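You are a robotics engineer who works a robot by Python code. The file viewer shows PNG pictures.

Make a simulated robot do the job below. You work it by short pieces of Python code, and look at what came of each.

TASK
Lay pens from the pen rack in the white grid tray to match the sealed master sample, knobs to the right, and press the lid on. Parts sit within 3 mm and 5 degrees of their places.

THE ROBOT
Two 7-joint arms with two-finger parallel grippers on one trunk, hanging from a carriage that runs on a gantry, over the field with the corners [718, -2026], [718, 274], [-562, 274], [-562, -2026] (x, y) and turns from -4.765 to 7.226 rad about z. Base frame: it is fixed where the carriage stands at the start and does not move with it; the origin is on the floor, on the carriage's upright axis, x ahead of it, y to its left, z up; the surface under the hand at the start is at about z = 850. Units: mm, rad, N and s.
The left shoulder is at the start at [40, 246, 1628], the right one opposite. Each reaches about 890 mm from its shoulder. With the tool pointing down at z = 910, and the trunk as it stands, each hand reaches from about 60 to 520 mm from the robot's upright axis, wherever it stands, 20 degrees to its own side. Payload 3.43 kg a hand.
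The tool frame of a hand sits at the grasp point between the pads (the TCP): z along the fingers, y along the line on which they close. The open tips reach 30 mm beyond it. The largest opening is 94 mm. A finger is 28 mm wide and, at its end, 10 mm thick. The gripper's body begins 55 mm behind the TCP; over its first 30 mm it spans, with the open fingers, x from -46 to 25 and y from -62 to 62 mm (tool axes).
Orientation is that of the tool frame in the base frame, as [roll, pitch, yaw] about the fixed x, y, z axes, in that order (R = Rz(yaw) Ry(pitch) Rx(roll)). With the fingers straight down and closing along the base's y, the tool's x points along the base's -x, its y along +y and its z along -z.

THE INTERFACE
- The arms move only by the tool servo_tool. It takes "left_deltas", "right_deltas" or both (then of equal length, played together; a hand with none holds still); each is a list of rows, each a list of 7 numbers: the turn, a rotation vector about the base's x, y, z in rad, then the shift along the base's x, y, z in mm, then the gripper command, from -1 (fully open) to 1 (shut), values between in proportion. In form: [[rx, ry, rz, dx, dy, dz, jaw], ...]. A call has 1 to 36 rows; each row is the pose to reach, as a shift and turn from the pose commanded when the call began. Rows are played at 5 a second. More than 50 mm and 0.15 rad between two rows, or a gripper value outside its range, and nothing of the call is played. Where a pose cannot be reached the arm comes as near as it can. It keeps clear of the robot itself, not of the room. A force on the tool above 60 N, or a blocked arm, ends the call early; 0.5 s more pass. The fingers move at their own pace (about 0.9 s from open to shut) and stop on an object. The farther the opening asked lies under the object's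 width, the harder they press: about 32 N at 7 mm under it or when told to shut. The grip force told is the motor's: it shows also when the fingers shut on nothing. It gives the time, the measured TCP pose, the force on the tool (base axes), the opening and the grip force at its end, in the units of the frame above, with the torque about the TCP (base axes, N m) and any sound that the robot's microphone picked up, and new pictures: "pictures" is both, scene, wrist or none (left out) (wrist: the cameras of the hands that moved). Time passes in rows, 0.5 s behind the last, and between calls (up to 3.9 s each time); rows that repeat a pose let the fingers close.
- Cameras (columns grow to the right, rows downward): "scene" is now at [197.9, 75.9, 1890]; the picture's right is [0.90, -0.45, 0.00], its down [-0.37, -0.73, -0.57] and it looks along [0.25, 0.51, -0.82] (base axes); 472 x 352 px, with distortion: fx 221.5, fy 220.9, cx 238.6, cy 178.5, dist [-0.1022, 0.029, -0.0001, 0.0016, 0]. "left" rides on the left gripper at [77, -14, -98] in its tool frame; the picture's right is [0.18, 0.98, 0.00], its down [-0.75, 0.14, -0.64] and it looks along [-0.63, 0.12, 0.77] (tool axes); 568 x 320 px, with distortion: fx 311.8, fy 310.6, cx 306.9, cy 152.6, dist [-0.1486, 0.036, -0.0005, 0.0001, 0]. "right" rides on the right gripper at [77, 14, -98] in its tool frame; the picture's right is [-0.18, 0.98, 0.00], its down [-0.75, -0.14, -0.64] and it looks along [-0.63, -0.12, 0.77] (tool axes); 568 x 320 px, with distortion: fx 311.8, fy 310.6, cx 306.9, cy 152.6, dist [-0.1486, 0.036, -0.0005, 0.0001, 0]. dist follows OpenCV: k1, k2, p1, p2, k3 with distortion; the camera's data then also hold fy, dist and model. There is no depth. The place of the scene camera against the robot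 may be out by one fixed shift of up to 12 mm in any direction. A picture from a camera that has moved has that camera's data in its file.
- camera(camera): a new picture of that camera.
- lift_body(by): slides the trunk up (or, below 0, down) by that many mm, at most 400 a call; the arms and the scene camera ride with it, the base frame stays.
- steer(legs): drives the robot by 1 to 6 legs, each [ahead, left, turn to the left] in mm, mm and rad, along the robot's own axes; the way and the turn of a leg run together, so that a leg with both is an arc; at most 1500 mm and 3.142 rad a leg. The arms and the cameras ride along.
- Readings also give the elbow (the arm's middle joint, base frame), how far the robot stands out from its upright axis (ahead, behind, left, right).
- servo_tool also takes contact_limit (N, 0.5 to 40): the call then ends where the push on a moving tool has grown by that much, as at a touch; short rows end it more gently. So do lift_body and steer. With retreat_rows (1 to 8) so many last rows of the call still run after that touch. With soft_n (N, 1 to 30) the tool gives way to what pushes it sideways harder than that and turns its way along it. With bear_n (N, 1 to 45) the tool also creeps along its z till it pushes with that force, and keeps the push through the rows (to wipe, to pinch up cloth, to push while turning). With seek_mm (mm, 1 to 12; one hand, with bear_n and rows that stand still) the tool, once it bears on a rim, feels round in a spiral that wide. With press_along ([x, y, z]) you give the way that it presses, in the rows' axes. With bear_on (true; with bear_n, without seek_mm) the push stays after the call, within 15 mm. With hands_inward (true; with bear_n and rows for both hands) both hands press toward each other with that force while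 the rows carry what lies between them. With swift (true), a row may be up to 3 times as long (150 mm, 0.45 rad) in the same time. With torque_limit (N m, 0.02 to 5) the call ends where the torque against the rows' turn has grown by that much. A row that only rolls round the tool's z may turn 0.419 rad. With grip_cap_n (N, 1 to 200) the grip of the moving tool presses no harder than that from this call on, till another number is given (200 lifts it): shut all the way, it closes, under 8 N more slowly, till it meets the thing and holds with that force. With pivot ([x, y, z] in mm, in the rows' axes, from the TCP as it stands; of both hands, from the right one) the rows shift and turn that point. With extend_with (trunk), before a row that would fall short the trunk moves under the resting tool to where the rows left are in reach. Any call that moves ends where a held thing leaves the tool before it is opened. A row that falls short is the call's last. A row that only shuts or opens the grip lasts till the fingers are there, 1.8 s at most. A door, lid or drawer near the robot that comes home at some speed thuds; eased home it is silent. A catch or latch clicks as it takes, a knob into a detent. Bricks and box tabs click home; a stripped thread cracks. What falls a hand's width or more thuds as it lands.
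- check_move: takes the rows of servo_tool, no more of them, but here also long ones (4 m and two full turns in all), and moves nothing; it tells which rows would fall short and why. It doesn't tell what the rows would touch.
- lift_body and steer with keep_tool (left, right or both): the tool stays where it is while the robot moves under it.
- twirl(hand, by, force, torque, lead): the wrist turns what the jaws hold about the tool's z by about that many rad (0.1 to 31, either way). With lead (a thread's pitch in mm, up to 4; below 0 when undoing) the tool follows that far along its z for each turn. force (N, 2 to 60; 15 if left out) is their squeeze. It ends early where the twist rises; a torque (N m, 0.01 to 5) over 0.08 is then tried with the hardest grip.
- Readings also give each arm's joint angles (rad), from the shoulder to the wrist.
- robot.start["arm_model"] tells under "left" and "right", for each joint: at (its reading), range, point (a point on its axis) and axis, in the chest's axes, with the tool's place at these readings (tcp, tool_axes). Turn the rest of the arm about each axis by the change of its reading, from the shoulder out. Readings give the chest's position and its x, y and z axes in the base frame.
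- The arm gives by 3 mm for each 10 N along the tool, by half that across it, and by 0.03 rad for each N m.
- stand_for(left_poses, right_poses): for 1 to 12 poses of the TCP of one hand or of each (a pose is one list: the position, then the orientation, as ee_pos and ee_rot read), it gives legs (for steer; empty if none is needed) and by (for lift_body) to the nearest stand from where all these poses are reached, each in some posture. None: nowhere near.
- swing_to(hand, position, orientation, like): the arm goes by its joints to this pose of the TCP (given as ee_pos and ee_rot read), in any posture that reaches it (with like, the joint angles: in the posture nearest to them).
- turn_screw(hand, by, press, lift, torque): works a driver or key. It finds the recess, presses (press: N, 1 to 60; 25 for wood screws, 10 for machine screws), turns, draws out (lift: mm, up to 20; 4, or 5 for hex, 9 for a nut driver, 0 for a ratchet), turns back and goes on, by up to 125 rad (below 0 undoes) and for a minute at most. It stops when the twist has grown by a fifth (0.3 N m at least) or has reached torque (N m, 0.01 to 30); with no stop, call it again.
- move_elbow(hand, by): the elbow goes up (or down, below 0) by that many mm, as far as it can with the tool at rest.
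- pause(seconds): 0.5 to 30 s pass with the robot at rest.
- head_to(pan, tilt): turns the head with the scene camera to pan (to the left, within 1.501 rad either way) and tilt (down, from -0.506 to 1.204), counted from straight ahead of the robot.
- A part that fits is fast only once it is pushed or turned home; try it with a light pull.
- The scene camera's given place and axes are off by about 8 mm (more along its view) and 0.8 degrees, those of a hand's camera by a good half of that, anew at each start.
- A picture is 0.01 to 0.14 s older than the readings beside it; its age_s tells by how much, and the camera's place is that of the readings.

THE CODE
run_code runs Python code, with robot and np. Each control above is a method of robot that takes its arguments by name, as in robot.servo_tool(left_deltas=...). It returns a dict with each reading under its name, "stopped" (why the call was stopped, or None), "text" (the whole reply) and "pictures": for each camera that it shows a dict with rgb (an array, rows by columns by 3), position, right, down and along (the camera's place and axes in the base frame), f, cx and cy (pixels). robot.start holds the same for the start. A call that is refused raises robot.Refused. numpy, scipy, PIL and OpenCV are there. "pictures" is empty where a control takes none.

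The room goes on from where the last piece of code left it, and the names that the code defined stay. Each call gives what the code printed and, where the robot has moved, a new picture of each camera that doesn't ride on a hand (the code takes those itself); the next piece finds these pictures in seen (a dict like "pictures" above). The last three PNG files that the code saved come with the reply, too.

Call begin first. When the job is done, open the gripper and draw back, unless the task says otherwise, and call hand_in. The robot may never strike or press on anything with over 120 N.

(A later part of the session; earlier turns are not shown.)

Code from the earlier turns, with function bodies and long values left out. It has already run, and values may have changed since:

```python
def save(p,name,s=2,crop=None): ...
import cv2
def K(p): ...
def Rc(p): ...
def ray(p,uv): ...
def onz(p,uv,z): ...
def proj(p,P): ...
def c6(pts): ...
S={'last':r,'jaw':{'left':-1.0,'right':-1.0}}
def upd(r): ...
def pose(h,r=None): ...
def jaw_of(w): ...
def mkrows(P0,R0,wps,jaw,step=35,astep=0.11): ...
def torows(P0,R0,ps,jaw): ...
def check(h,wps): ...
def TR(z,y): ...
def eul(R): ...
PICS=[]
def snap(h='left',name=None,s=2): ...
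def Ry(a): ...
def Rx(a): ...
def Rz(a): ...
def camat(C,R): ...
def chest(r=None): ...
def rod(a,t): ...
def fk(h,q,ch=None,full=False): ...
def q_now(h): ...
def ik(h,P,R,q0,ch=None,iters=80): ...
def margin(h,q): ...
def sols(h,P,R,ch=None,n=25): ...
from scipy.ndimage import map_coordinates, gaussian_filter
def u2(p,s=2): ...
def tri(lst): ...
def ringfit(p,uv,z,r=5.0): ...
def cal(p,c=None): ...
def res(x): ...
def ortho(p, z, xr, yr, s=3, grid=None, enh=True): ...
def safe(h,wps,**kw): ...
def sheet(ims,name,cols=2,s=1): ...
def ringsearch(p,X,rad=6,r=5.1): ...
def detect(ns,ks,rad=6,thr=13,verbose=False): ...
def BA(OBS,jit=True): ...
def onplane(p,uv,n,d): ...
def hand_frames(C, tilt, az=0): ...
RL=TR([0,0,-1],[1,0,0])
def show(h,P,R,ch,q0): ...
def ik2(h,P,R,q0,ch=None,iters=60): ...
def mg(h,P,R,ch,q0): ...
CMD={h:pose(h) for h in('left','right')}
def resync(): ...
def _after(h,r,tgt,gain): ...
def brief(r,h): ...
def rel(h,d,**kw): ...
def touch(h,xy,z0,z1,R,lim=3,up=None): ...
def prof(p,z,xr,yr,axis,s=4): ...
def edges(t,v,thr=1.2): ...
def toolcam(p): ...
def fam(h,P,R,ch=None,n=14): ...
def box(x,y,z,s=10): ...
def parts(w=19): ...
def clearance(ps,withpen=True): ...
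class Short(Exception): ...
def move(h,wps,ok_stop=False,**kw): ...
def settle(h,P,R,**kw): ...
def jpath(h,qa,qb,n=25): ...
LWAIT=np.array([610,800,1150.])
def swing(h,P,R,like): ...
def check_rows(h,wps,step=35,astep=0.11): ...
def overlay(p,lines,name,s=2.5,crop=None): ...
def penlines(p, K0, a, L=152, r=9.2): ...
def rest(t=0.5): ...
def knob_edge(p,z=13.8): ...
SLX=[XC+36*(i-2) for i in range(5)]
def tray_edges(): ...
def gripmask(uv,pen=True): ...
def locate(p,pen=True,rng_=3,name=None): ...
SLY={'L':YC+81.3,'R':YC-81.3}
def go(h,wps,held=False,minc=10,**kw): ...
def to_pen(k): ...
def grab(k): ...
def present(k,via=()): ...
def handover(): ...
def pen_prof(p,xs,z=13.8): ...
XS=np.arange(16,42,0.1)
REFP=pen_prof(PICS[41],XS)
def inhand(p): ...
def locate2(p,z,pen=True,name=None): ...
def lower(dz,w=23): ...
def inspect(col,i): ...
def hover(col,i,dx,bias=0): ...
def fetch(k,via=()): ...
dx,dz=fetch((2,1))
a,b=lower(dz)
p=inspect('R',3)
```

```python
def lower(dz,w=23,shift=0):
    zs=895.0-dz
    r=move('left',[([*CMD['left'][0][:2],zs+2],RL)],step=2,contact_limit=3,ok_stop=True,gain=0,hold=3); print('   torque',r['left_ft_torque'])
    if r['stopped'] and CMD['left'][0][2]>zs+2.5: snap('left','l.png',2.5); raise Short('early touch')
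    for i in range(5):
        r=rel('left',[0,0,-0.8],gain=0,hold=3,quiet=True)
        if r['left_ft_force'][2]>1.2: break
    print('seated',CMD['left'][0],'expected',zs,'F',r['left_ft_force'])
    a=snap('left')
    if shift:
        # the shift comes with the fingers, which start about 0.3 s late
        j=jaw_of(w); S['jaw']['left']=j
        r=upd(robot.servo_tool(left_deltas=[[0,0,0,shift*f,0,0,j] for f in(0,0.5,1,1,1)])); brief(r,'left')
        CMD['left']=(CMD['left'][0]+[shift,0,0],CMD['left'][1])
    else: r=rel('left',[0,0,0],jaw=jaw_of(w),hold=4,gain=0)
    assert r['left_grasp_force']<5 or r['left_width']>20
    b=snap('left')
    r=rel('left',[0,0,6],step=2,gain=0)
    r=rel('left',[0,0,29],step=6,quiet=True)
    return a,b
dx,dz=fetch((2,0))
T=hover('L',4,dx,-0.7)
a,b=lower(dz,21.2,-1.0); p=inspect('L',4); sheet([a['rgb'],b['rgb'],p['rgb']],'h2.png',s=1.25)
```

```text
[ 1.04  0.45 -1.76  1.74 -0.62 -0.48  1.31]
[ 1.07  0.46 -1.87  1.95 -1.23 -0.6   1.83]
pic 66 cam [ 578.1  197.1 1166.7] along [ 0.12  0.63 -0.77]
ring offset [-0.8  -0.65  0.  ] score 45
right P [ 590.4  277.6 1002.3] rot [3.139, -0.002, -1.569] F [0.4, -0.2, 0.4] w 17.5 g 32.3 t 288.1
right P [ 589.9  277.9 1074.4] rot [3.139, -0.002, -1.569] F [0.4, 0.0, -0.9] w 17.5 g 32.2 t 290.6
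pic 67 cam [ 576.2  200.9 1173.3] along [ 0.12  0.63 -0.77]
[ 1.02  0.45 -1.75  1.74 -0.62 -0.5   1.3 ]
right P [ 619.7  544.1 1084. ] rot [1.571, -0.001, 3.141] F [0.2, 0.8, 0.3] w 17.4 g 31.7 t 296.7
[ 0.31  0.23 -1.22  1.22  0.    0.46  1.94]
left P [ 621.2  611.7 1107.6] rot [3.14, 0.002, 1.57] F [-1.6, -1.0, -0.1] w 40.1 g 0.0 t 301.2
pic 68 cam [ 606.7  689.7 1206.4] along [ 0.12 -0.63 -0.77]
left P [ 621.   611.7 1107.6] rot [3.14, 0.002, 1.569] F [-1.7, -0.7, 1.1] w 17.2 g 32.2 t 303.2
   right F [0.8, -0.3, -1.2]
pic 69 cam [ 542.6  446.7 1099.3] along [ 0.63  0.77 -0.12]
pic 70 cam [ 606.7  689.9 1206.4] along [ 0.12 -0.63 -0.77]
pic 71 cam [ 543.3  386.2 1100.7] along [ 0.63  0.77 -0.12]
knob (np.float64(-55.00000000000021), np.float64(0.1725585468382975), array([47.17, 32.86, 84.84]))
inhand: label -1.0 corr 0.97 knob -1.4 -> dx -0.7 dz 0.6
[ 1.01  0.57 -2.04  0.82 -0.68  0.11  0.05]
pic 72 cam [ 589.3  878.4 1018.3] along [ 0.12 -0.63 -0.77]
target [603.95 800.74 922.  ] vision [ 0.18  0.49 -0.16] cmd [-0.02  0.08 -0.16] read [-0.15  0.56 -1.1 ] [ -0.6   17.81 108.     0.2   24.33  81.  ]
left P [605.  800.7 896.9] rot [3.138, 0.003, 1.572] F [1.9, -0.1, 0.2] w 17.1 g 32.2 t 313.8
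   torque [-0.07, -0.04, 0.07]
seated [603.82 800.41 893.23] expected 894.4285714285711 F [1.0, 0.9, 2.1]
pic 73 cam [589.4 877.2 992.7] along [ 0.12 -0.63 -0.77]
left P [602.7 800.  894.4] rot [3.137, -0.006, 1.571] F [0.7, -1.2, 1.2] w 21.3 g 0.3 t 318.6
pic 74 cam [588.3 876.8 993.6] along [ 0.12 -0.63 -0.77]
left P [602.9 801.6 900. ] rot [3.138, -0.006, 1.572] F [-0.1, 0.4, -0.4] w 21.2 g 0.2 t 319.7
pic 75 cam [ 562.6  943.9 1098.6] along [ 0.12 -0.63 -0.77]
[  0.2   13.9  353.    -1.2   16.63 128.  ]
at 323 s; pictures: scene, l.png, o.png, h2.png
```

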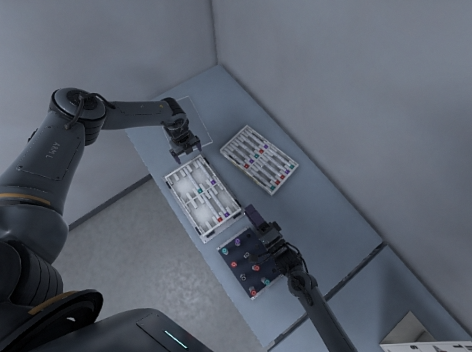

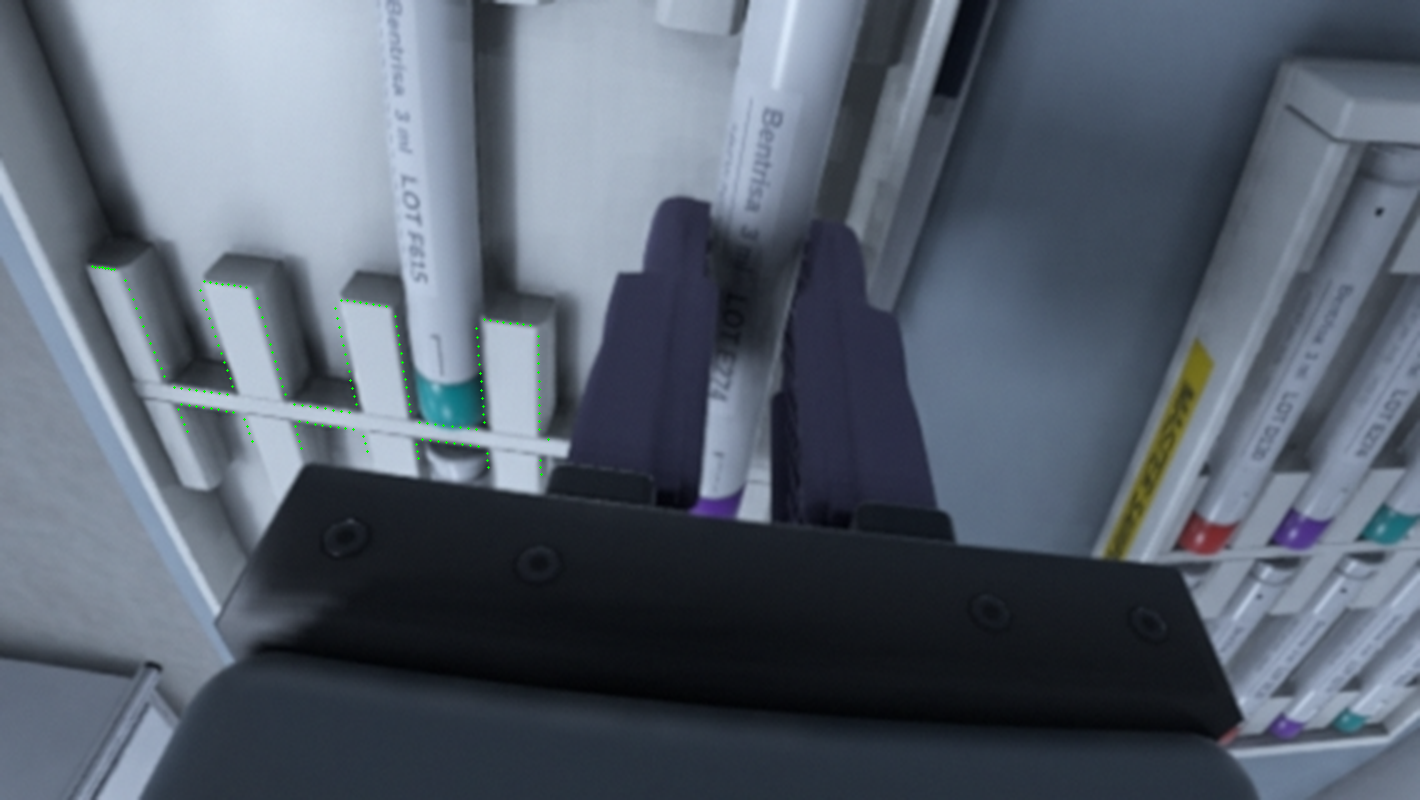

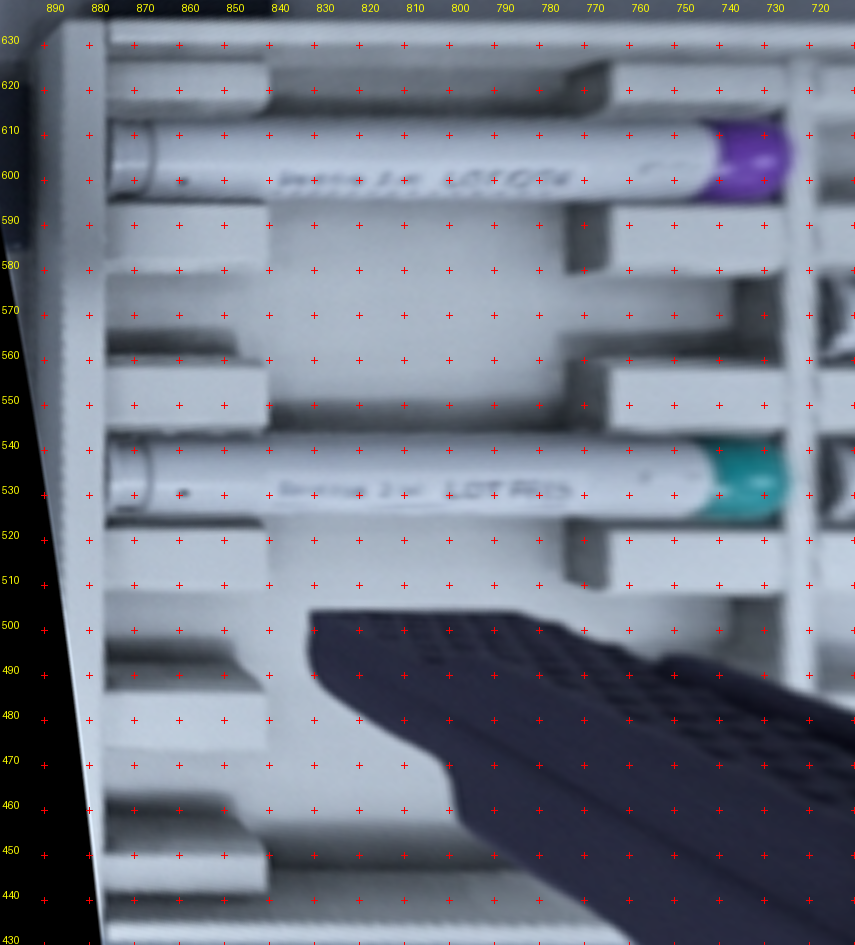

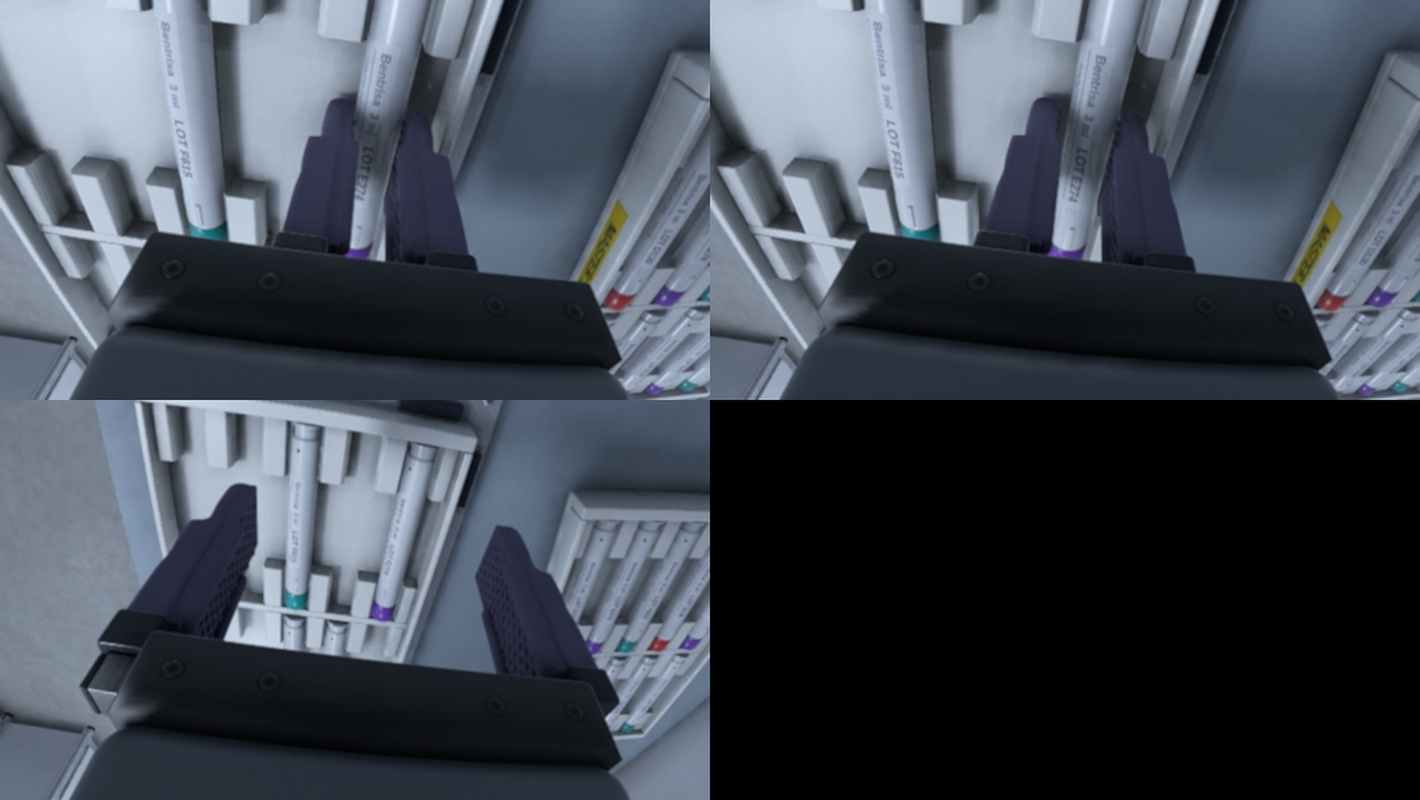

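```python
def unwrap(p,K0,a,L=152,r=9.2,s=5,d=np.zeros(3)):
    cp=cal(p); a=np.array(a,float); side=np.cross(a,[0,0,1.])
    ph=np.radians(np.arange(80,-80.1,-2)); ts=np.arange(L,0,-1/s)
    PH,TT=np.meshgrid(ph,ts,indexing='ij')
    P=K0+d+TT[...,None]*a+r*(np.sin(PH)[...,None]*side+np.cos(PH)[...,None]*np.array([0,0,1.]))
    uv=proj(cp,P.reshape(-1,3)).reshape(*PH.shape,2).astype('float32')
    return cv2.remap(np.ascontiguousarray(p['rgb']),uv[...,0],uv[...,1],cv2.INTER_CUBIC)
def dotang(u):
    g=gaussian_filter(u.astype(float).mean(2),1.2); g=g/gaussian_filter(g,7)
    w=g[10:-10,60:115]; i,j=np.unravel_index(w.argmin(),w.shape); return 80-2*(i+10), (j+60)/5
rows=[]
for n,x,col in((75,604.4,'L'),(75,533.8,'L'),(55,534.1,'L'),(65,569.8,'R'),(65,533.8,'R')):
    u=unwrap(PICS[n],np.array([x,SLY[col]-76.8,871.7]),[0,1,0]); print(n,x,dotang(u)); rows.append(u)
# master pens, read off the rectified pictures at z=865
def opt(px,py,xr,yr): return np.array([xr[1]-py/4,yr[1]-px/4,865.])
for n,A,B,xr,yr in((6,(822,612),(216,725),(740,1000),(500,760)),(6,(792,468),(187,580),(740,1000),(500,760)),(7,(762,657),(153,773),(720,980),(640,900))):
    A=opt(*A,xr,yr);B=opt(*B,xr,yr); u=unwrap(PICS[n],A,(B-A)/np.linalg.norm(B-A)); print('master',dotang(u)); rows.append(u)
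A=np.concatenate(rows); A[40::81,::6]=[255,0,0]; save(A,'u.png',1.6)
```

```text
75 604.4 (np.int64(-34), np.float64(19.8))
75 533.8 (np.int64(-18), np.float64(19.4))
55 534.1 (np.int64(-16), np.float64(19.2))
65 569.8 (np.int64(-14), np.float64(16.8))
65 533.8 (np.int64(-16), np.float64(17.2))
master (np.int64(-30), np.float64(17.2))
master (np.int64(-34), np.float64(17.6))
master (np.int64(-26), np.float64(16.4))
at 323 s; pictures: u.png
```

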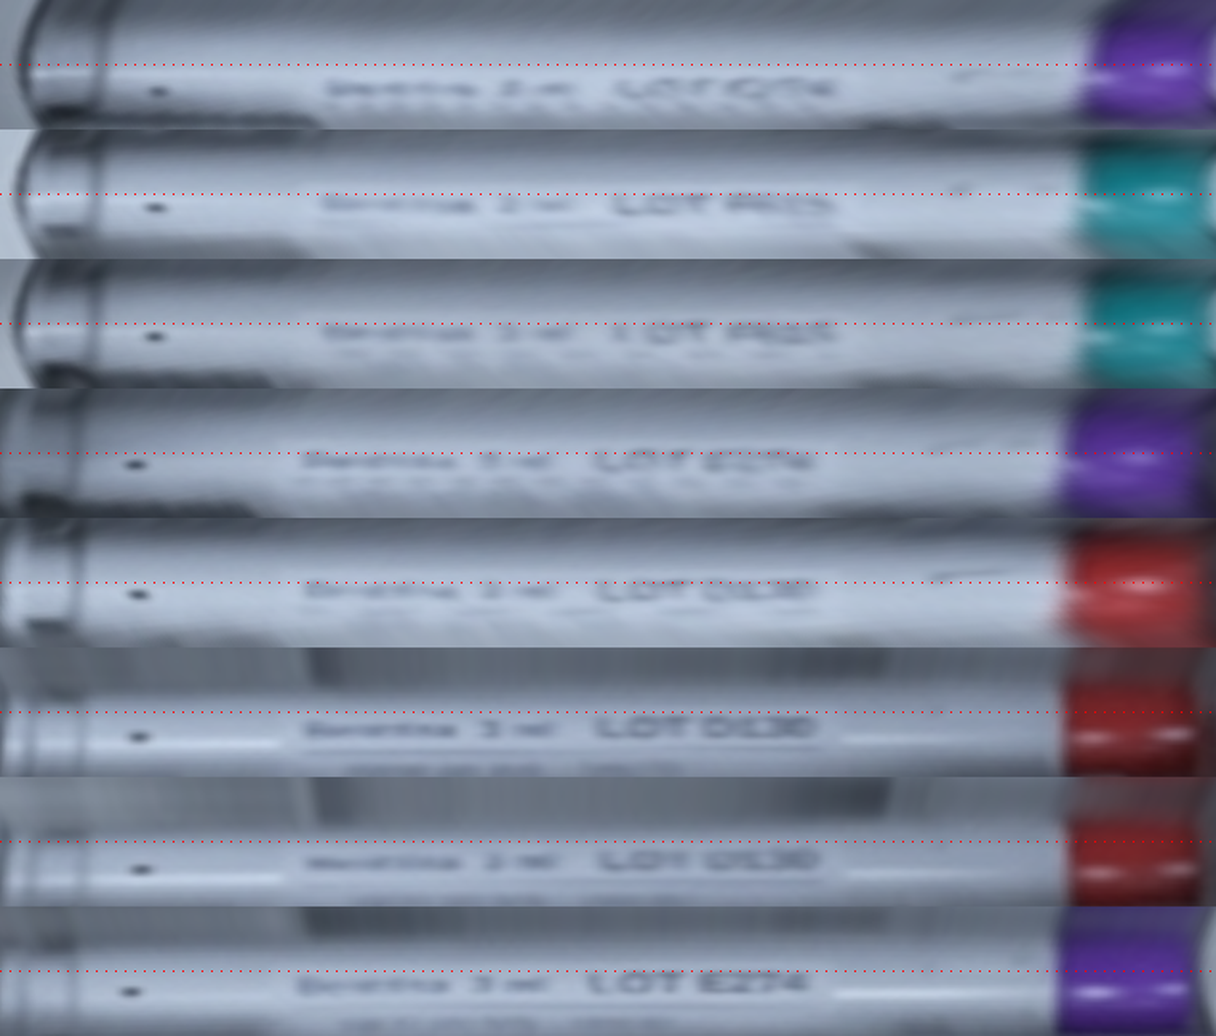

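```python
dx,dz=fetch((1,3))
T=hover('L',1,dx)
a,b=lower(dz); p=inspect('L',1); sheet([a['rgb'],b['rgb'],p['rgb']],'h2.png',s=1.25)
```

```text
[ 0.98  0.46 -1.69  1.74 -0.65 -0.5   1.27]
[ 1.02 -0.08 -1.78  1.48 -1.35 -0.54  1.93]
pic 76 cam [ 519.1  372.7 1167.1] along [ 0.12  0.63 -0.77]
ring offset [-0.37 -0.17  0.  ] score 42
right P [ 534.7  449.  1002.2] rot [-3.141, 0.001, -1.57] F [-0.3, -0.7, 0.5] w 17.8 g 32.0 t 334.8
right P [ 535.5  449.7 1073.9] rot [-3.141, 0.001, -1.57] F [-0.3, -0.2, -0.7] w 17.8 g 31.5 t 337.4
pic 77 cam [ 519.8  372.6 1172.3] along [ 0.12  0.63 -0.77]
[ 1.12  0.42 -1.87  1.75 -0.56 -0.46  1.37]
right P [ 620.3  544.7 1083.4] rot [1.569, -0.001, -3.141] F [0.0, 0.8, -1.3] w 17.8 g 31.9 t 343.8
[ 0.35  0.24 -1.32  1.21  0.1   0.46  2.02]
left P [ 620.2  612.5 1107.9] rot [-3.14, 0.001, 1.572] F [-0.2, 0.1, -0.2] w 39.9 g 0.0 t 348.4
pic 78 cam [ 606.7  688.8 1207.2] along [ 0.12 -0.63 -0.77]
left P [ 620.   612.5 1107.8] rot [-3.14, 0.001, 1.571] F [-0.9, 0.8, -0.6] w 17.2 g 31.6 t 350.4
   right F [0.7, -0.6, -0.2]
pic 79 cam [ 543.1  446.1 1097.5] along [ 0.63  0.77 -0.12]
pic 80 cam [ 606.7  689.  1207.1] along [ 0.12 -0.63 -0.77]
pic 81 cam [ 544.3  386.2 1098.2] along [ 0.63  0.77 -0.12]
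knob (np.float64(-52.20000000000017), np.float64(0.1646471161378145), array([42.75, 30.97, 76.49]))
inhand: label 0.5 corr 0.92 knob 1.4 -> dx -0.1 dz -1.3
[ 1.    0.85 -2.1   1.22 -0.55 -0.07  0.07]
pic 82 cam [ 482.7  878.1 1018.7] along [ 0.12 -0.63 -0.77]
target [496.65 800.09 922.  ] vision [0.48 1.56 0.14] cmd [-0.04  0.02  0.13] read [-0.25  0.11  0.9 ] [ -0.4   16.53 104.    -0.7   22.71  48.  ]
left P [496.6 798.1 899.9] rot [-3.141, 0.003, 1.572] F [-0.1, 0.4, 0.2] w 17.2 g 31.7 t 361.0
   torque [0.02, 0.01, -0.02]
seated [496.31 799.   895.89] expected 896.2857142857141 F [-0.7, -0.8, 2.2]
pic 83 cam [484.2 876.2 994.8] along [ 0.12 -0.63 -0.76]
left P [496.9 797.7 896.1] rot [3.138, -0.002, 1.572] F [-0.2, -0.5, 0.2] w 23.3 g 0.1 t 365.3
pic 84 cam [482.6 874.5 994.2] along [ 0.12 -0.63 -0.77]
left P [496.4 798.7 901.5] rot [3.136, -0.002, 1.572] F [-0.2, -0.3, 0.6] w 23.3 g 0.0 t 366.6
pic 85 cam [ 509.4  943.9 1100. ] along [ 0.12 -0.63 -0.77]
[ -1.    15.7  355.    -2.    21.14 128.  ]
at 370 s; pictures: scene, l.png, o.png, h2.png
```

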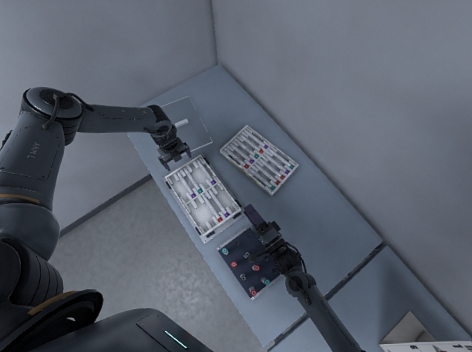

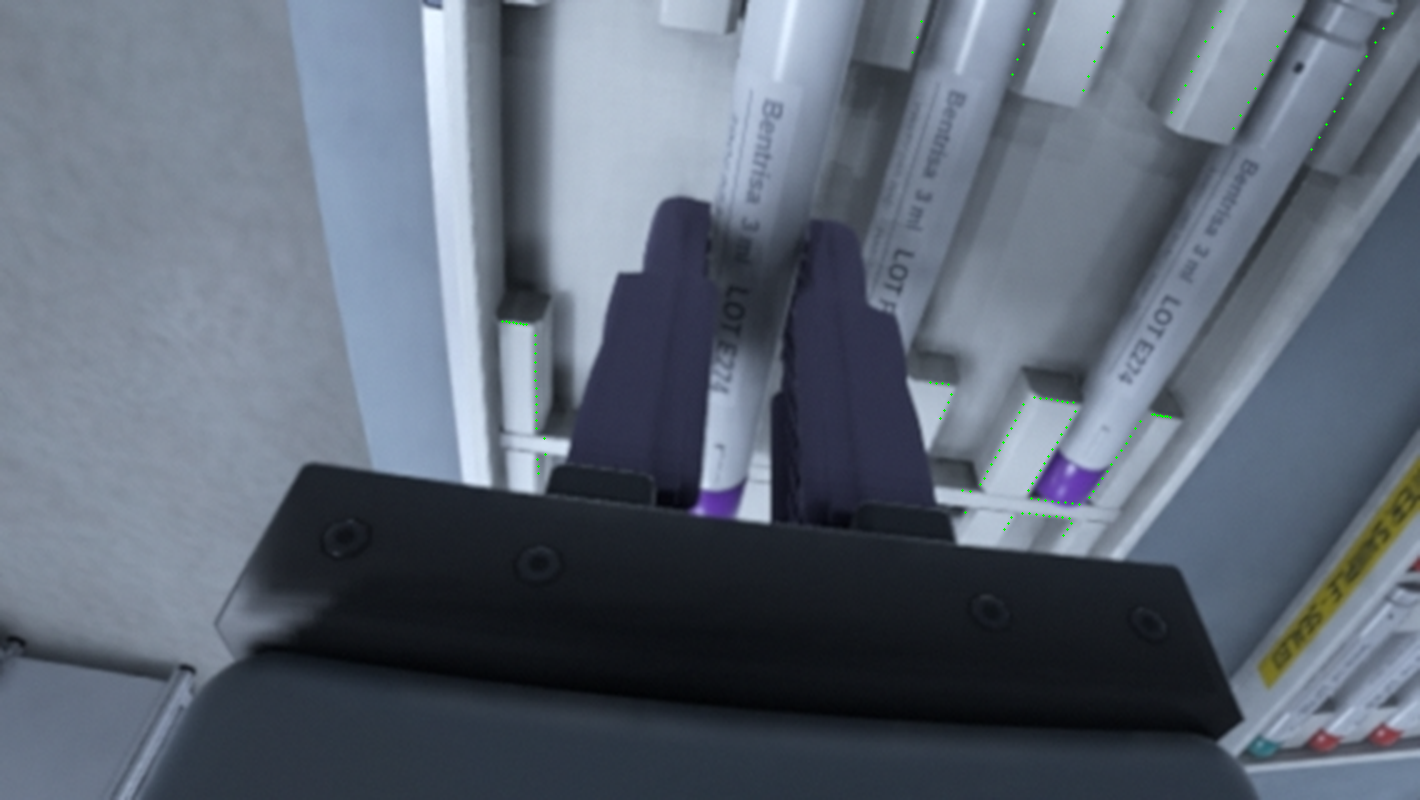

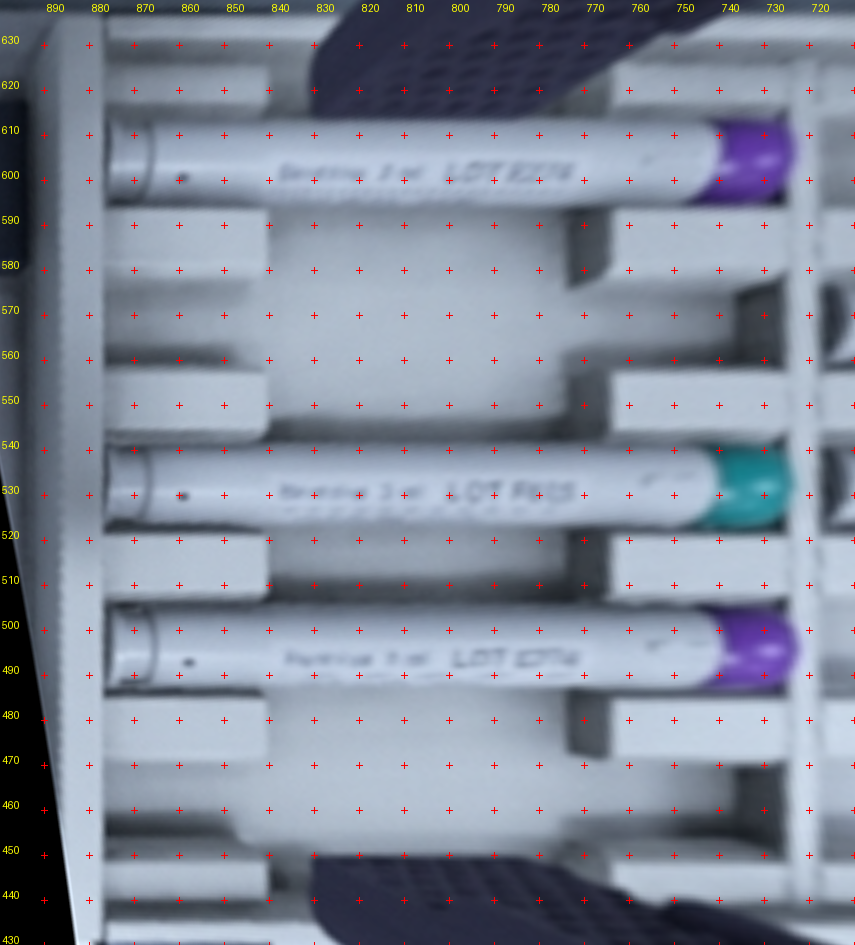

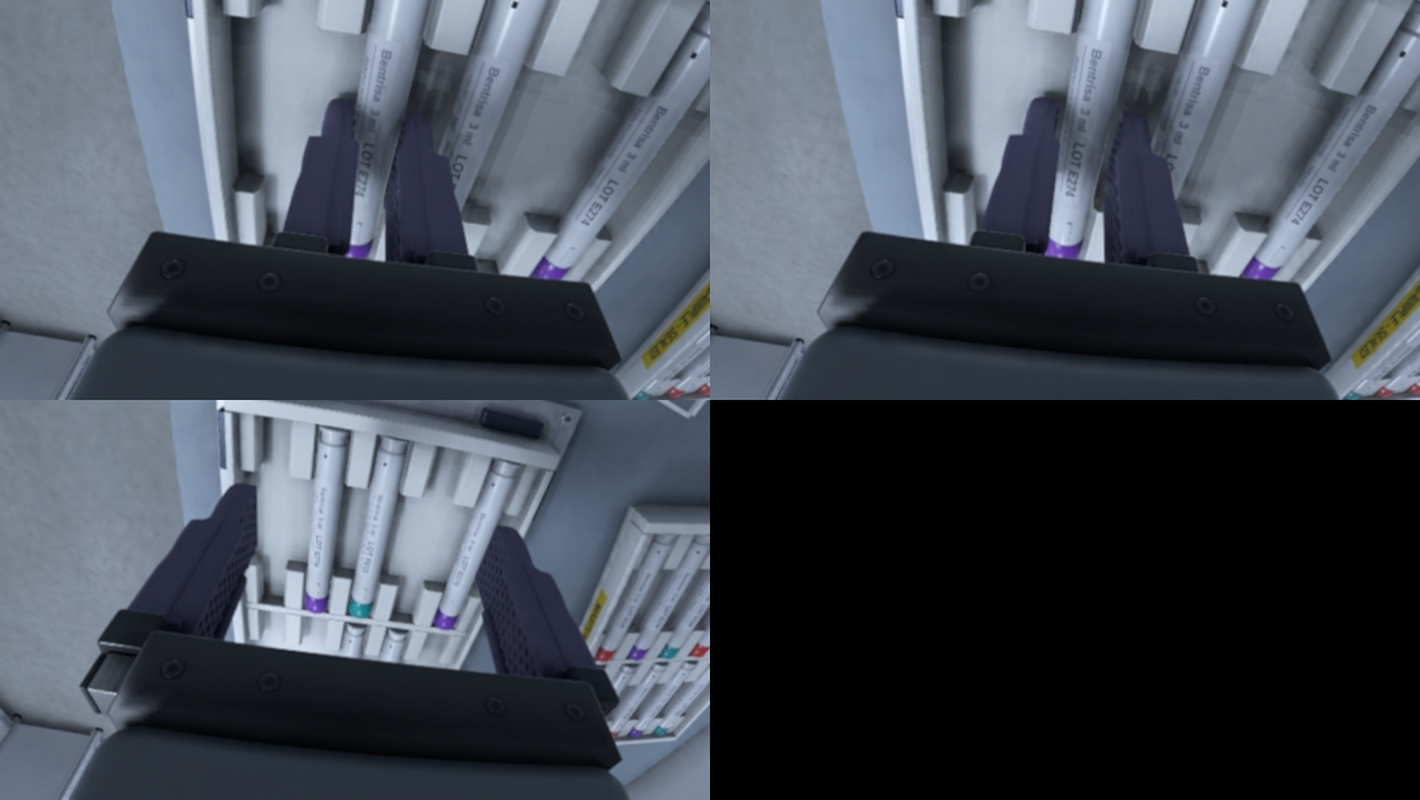

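```python
dx,dz=fetch((1,1))
T=hover('L',3,dx-0.3)
a,b=lower(dz); p=inspect('L',3); sheet([a['rgb'],b['rgb'],p['rgb']],'h2.png',s=1.25)
```

```text
[ 1.09  0.44 -1.83  1.75 -0.57 -0.46  1.35]
[ 1.08  0.19 -1.93  1.87 -1.27 -0.59  2.05]
pic 86 cam [ 520.1  258.8 1167.1] along [ 0.12  0.63 -0.77]
ring offset [ 0.56 -0.18  0.  ] score 57
right P [ 533.6  335.6 1000.6] rot [3.138, 0.001, -1.571] F [-0.1, 0.5, 0.2] w 17.4 g 31.9 t 381.8
right P [ 533.8  335.6 1074.8] rot [3.138, 0.001, -1.571] F [0.2, -0.8, -0.3] w 17.4 g 32.5 t 384.3
pic 87 cam [ 520.2  259.  1171.2] along [ 0.11  0.63 -0.77]
[ 1.14  0.41 -1.9   1.75 -0.55 -0.46  1.4 ]
right P [ 620.2  544.3 1084.9] rot [1.571, -0.001, 3.138] F [0.3, -0.6, 0.3] w 17.4 g 31.9 t 390.7
[ 0.37  0.25 -1.36  1.21  0.15  0.46  2.06]
left P [ 620.   611.5 1108.4] rot [-3.14, -0.003, 1.573] F [-0.4, 0.4, -1.2] w 40.0 g 0.0 t 395.3
pic 88 cam [ 606.7  687.6 1206.6] along [ 0.12 -0.63 -0.77]
left P [ 619.8  611.5 1108.4] rot [-3.14, -0.003, 1.571] F [-0.7, -0.1, -0.6] w 17.6 g 31.7 t 397.3
   right F [1.0, 0.4, -0.6]
pic 89 cam [ 543.5  446.6 1099. ] along [ 0.63  0.77 -0.12]
pic 90 cam [ 606.7  687.8 1206.5] along [ 0.12 -0.63 -0.77]
pic 91 cam [ 541.5  386.7 1099.9] along [ 0.63  0.77 -0.12]
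knob (np.float64(-55.40000000000022), np.float64(0.28491394203200565), array([70.44, 25.88, 31.32]))
inhand: label -1.2 corr 0.98 knob -1.8 -> dx -0.8 dz 0.9
[ 1.04  0.67 -2.11  0.99 -0.62  0.05  0.11]
pic 92 cam [ 554.7  876.9 1020.6] along [ 0.12 -0.63 -0.77]
target [568.65 801.11 922.  ] vision [ 0.92 -0.36  0.07] cmd [0.22 0.03 0.08] read [1.45 0.19 0.5 ] [-1.1  19.34 86.   -0.4  22.11 59.  ]
left P [568.1 802.  894. ] rot [-3.14, -0.003, 1.573] F [-0.2, -1.0, 0.3] w 17.6 g 32.0 t 408.0
    ["stopped in row 15 (left hand): the force on the tool changed by as much as was asked; the commanded pose now lies on the row's line, as far along as the tool got"]
   torque [-0.03, -0.05, -0.03]
seated [568.1 802.  893.2] expected 894.1428571428569 F [-0.7, -1.4, 3.8]
pic 93 cam [554.4 878.8 994.1] along [ 0.12 -0.63 -0.77]
left P [568.9 801.4 894.7] rot [-3.14, -0.001, 1.573] F [-0.1, 0.8, 0.3] w 23.4 g 0.1 t 410.5
pic 94 cam [553.9 879.  993. ] along [ 0.12 -0.63 -0.77]
left P [567.9 802.1 901.3] rot [-3.14, -0.003, 1.573] F [-0.6, 0.1, -0.3] w 23.4 g 0.0 t 411.6
pic 95 cam [ 545.2  944.3 1100.3] along [ 0.12 -0.63 -0.77]
[ -0.5   15.52 357.    -0.7   17.52 128.  ]
at 415 s; pictures: scene, l.png, o.png, h2.png
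```

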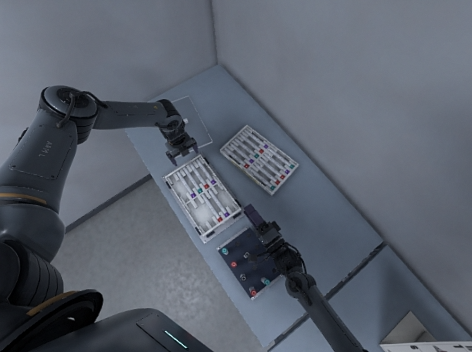

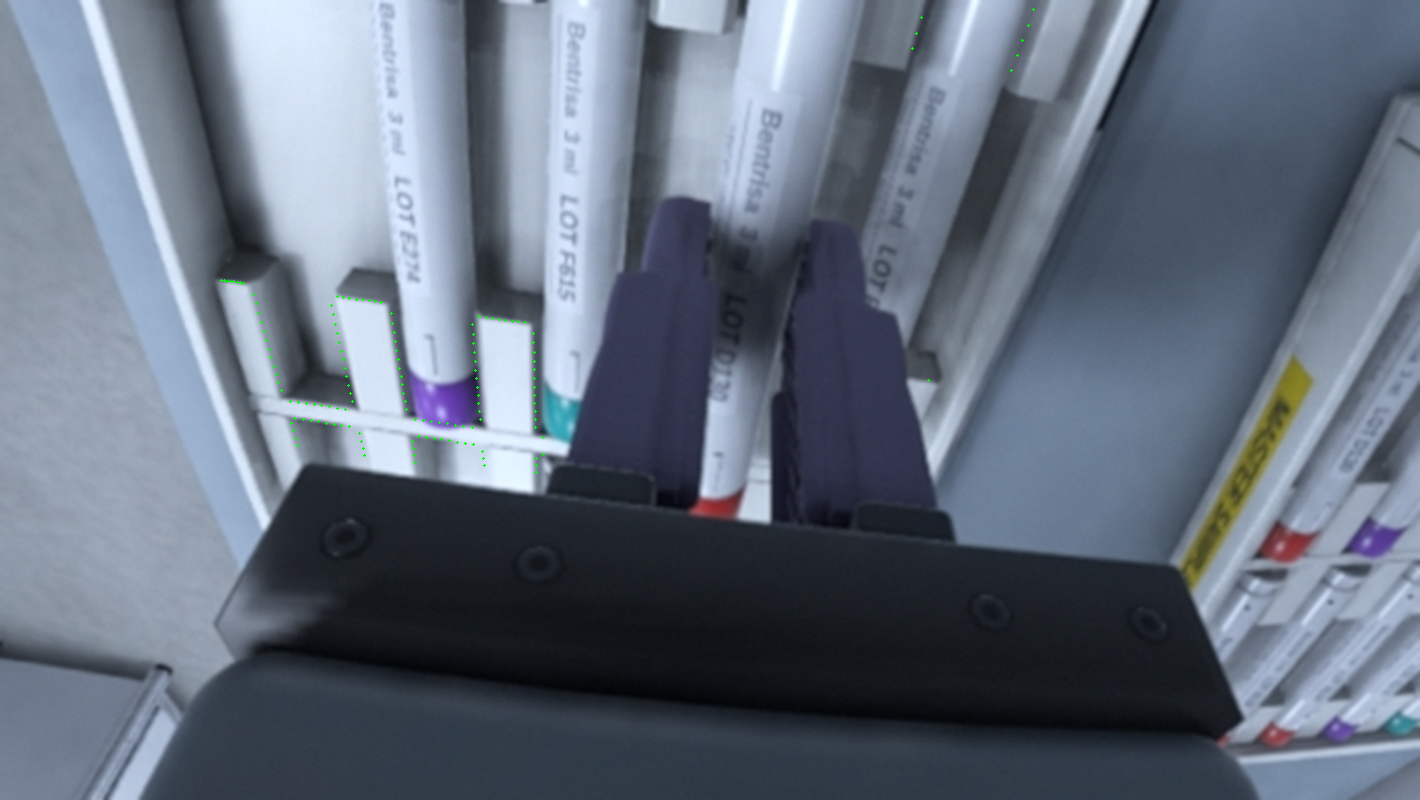

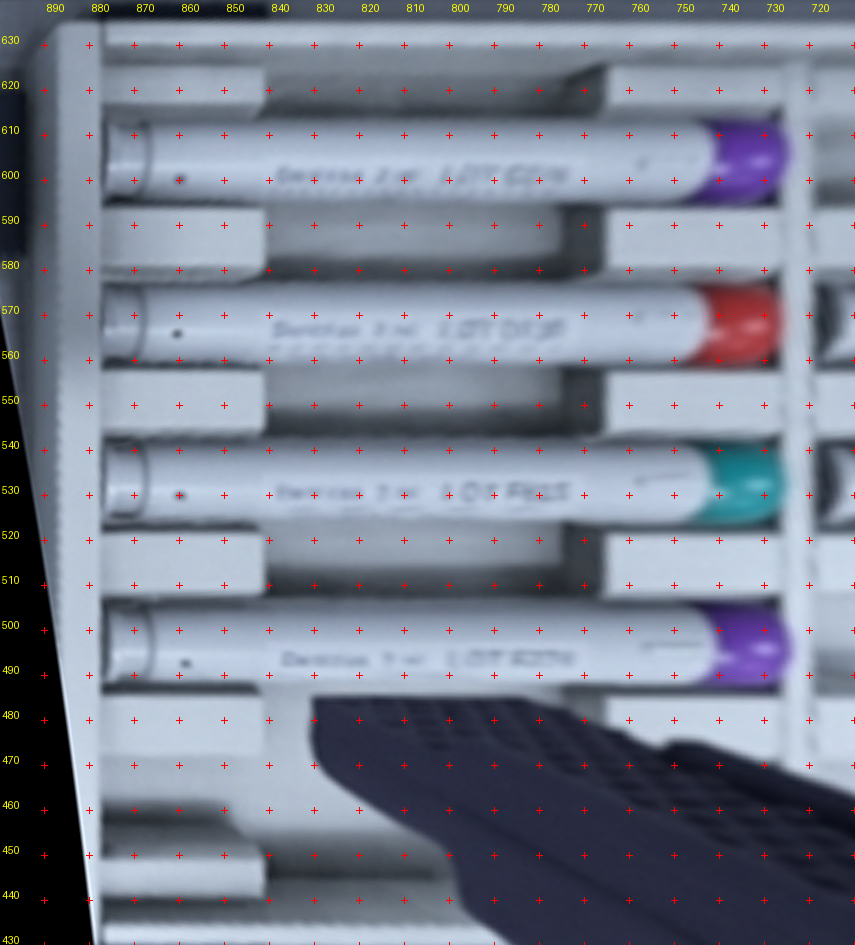

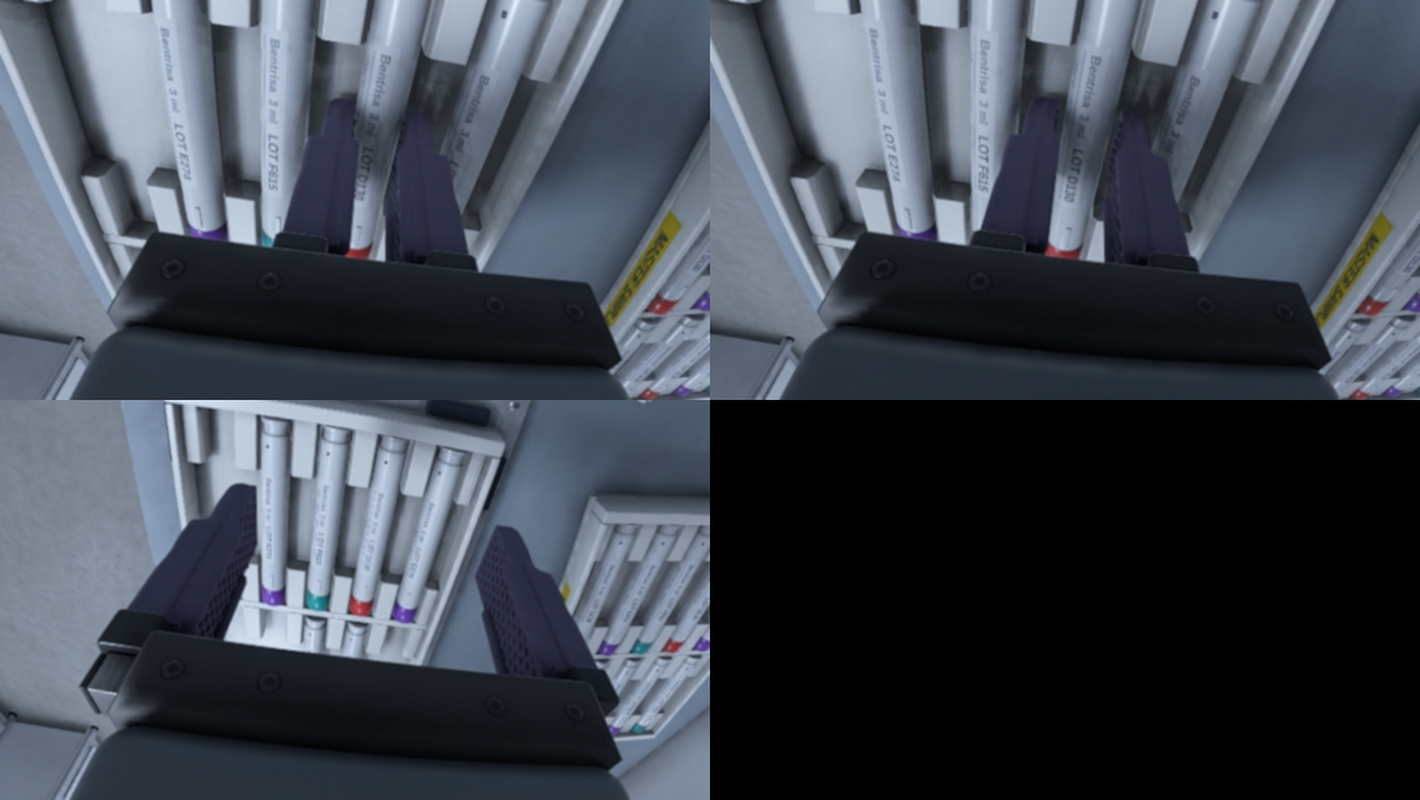

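```python
dx,dz=fetch((1,0))
T=hover('R',4,dx,-0.1)
a,b=lower(dz,21.3,-0.4); p=inspect('R',4); sheet([a['rgb'],b['rgb'],p['rgb']],'h2.png',s=1.25)
```

```text
[ 1.11  0.43 -1.86  1.75 -0.56 -0.46  1.36]
[ 1.06  0.34 -1.98  2.02 -1.24 -0.68  2.03]
pic 96 cam [ 515.7  198.3 1162.5] along [ 0.12  0.63 -0.76]
ring offset [-0.71 -0.62  0.  ] score 65
right P [ 533.3  276.5 1001.5] rot [3.142, 0.001, -1.567] F [0.3, 0.2, -0.5] w 17.4 g 32.1 t 427.0
right P [ 532.2  275.8 1075.4] rot [3.142, 0.001, -1.567] F [0.1, 0.3, -1.0] w 17.4 g 32.1 t 429.7
pic 97 cam [ 519.4  199.5 1173.2] along [ 0.12  0.63 -0.77]
[ 1.07  0.44 -1.82  1.75 -0.59 -0.48  1.34]
right P [ 619.5  545.8 1085.4] rot [1.575, -0.001, -3.139] F [-0.3, -0.5, -0.2] w 17.4 g 32.0 t 436.2
[ 0.34  0.24 -1.27  1.22  0.06  0.45  1.99]
left P [ 620.7  610.9 1108.6] rot [-3.141, -0.003, 1.573] F [-0.3, 0.5, 0.3] w 40.5 g 0.0 t 440.7
pic 98 cam [ 606.8  686.5 1206.4] along [ 0.12 -0.63 -0.77]
left P [ 620.6  610.9 1108.5] rot [-3.139, -0.003, 1.571] F [-0.8, -0.3, 0.9] w 17.3 g 32.5 t 442.7
   right F [0.9, 0.0, 0.3]
pic 99 cam [ 543.5  448.  1099. ] along [ 0.63  0.77 -0.12]
pic 100 cam [ 606.7  686.7 1206.4] along [ 0.12 -0.63 -0.77]
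pic 101 cam [ 541.9  387.3 1100.5] along [ 0.63  0.77 -0.12]
knob (np.float64(-50.80000000000015), np.float64(0.19385550824180064), array([18.3, 59.6, 70.1]))
inhand: label 3.0 corr 0.85 knob 2.8 -> dx 3.1 dz 0.3
[ 1.03  0.49 -2.07  1.21 -0.7  -0.2   0.38]
pic 102 cam [ 590.1  711.2 1019.2] along [ 0.12 -0.63 -0.76]
target [604.55 634.27 922.  ] vision [ 0.33 -0.77 -0.05] cmd [ 0.07 -0.01 -0.04] read [ 0.45 -0.07 -0.3 ] [-0.2  18.64 84.    0.4  25.   32.  ]
left P [604.6 636.  898.1] rot [3.138, 0.0, 1.57] F [0.2, 1.2, -0.1] w 17.3 g 31.4 t 453.3
    ["stopped in row 15 (left hand): the force on the tool changed by as much as was asked; the commanded pose now lies on the row's line, as far along as the tool got"]
   torque [0.1, -0.04, 0.0]
pic 103 cam [589.7 711.7 996.1] along [ 0.12 -0.63 -0.77]
Traceback (most recent call last):
  File "code58", line 4, in <module>
    a,b=lower(dz,21.3,-0.4); p=inspect('R',4); sheet([a['rgb'],b['rgb'],p['rgb']],'h2.png',s=1.25)
        ~~~~~^^^^^^^^^^^^^^
  File "code54", line 5, in lower
    if r['stopped'] and CMD['left'][0][2]>zs+2.5: snap('left','l.png',2.5); raise Short('early touch')
                                                                            ^^^^^^^^^^^^^^^^^^^^^^^^^^
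Short: early touch
at 453 s; pictures: scene, h.png, l.png
```

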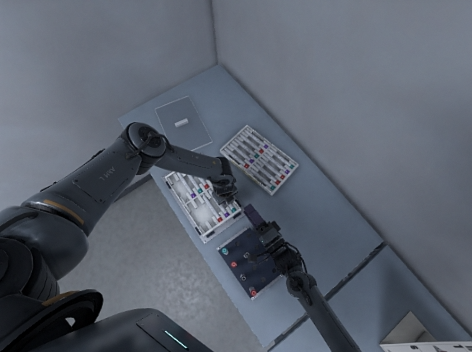

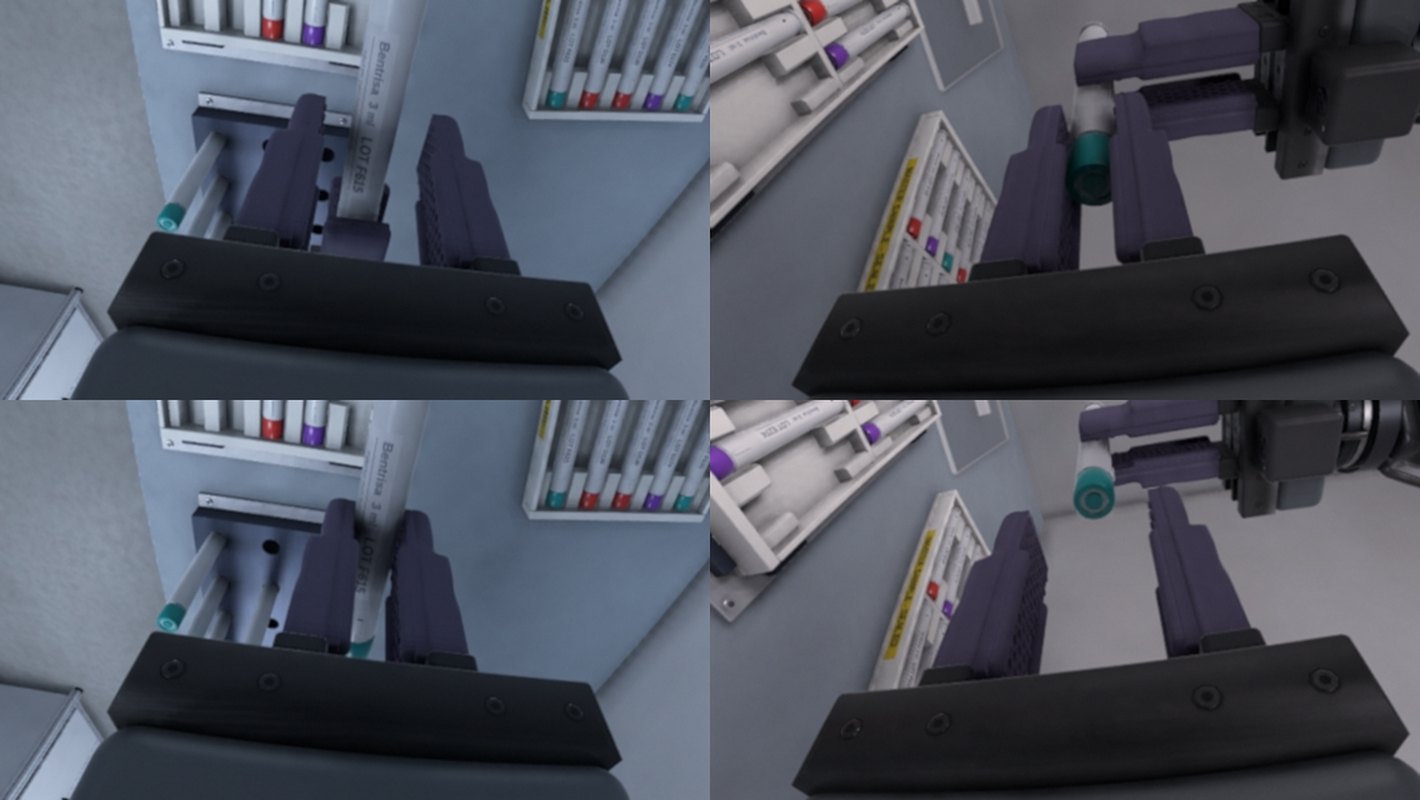

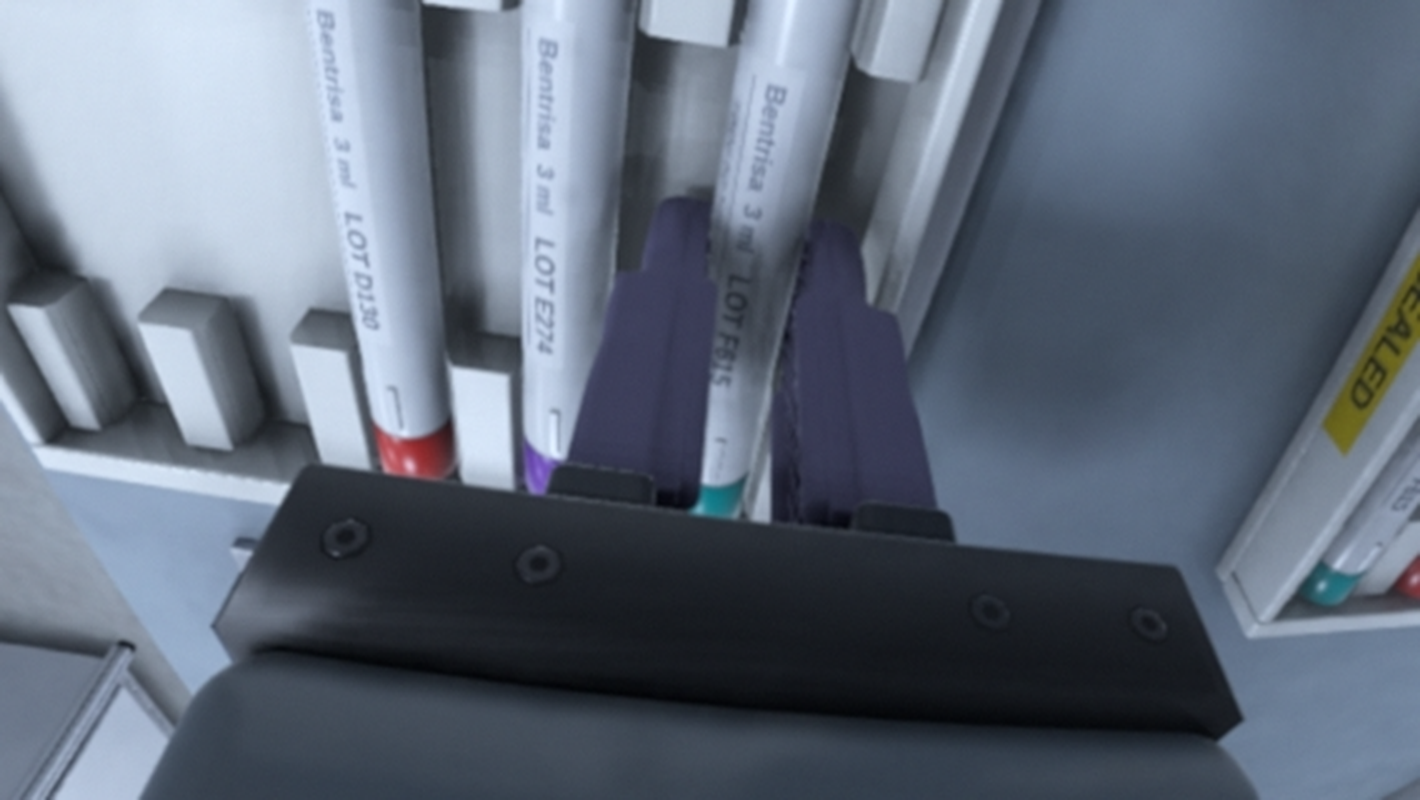

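```python
inhand(PICS[102]); inhand(PICS[103]); print(locate2(PICS[103],898.3)[0])
for i in range(5):
    r=rel('left',[0,0,-0.8],gain=0,hold=4); print('   T',r['left_ft_torque'])
    if np.linalg.norm(r['left_ft_force'])>4: break
p=snap('left','l.png',2.5); inhand(p); print(CMD['left'][0])
```

```text
inhand: label 2.9 corr 0.91 knob 2.7 -> dx 3.0 dz 0.3
inhand: label 2.9 corr 0.89 knob 2.7 -> dx 3.0 dz 0.3
[604.83 634.28 898.3 ]
left P [604.6 636.1 898.1] rot [3.138, 0.002, 1.57] F [0.7, -0.7, 0.5] w 17.3 g 32.1 t 454.4
   T [0.03, -0.01, -0.03]
left P [604.7 636.2 897.7] rot [3.139, -0.004, 1.569] F [-0.5, -0.4, 2.5] w 17.3 g 31.7 t 455.5
   T [0.2, 0.0, 0.03]
left P [604.6 636.1 897.6] rot [3.139, -0.006, 1.569] F [0.2, -0.4, 3.0] w 17.3 g 32.5 t 456.6
   T [0.25, 0.02, -0.01]
left P [604.9 635.3 896.7] rot [3.137, -0.006, 1.572] F [0.1, -0.2, 5.4] w 17.3 g 32.1 t 457.7
   T [0.28, -0.01, 0.03]
pic 104 cam [590.3 710.9 995.3] along [ 0.12 -0.62 -0.77]
inhand: label 3.0 corr 0.87 knob 2.7 -> dx 3.2 dz 0.4
[604.6 636.  894.9]
at 458 s; pictures: scene, l.png
```

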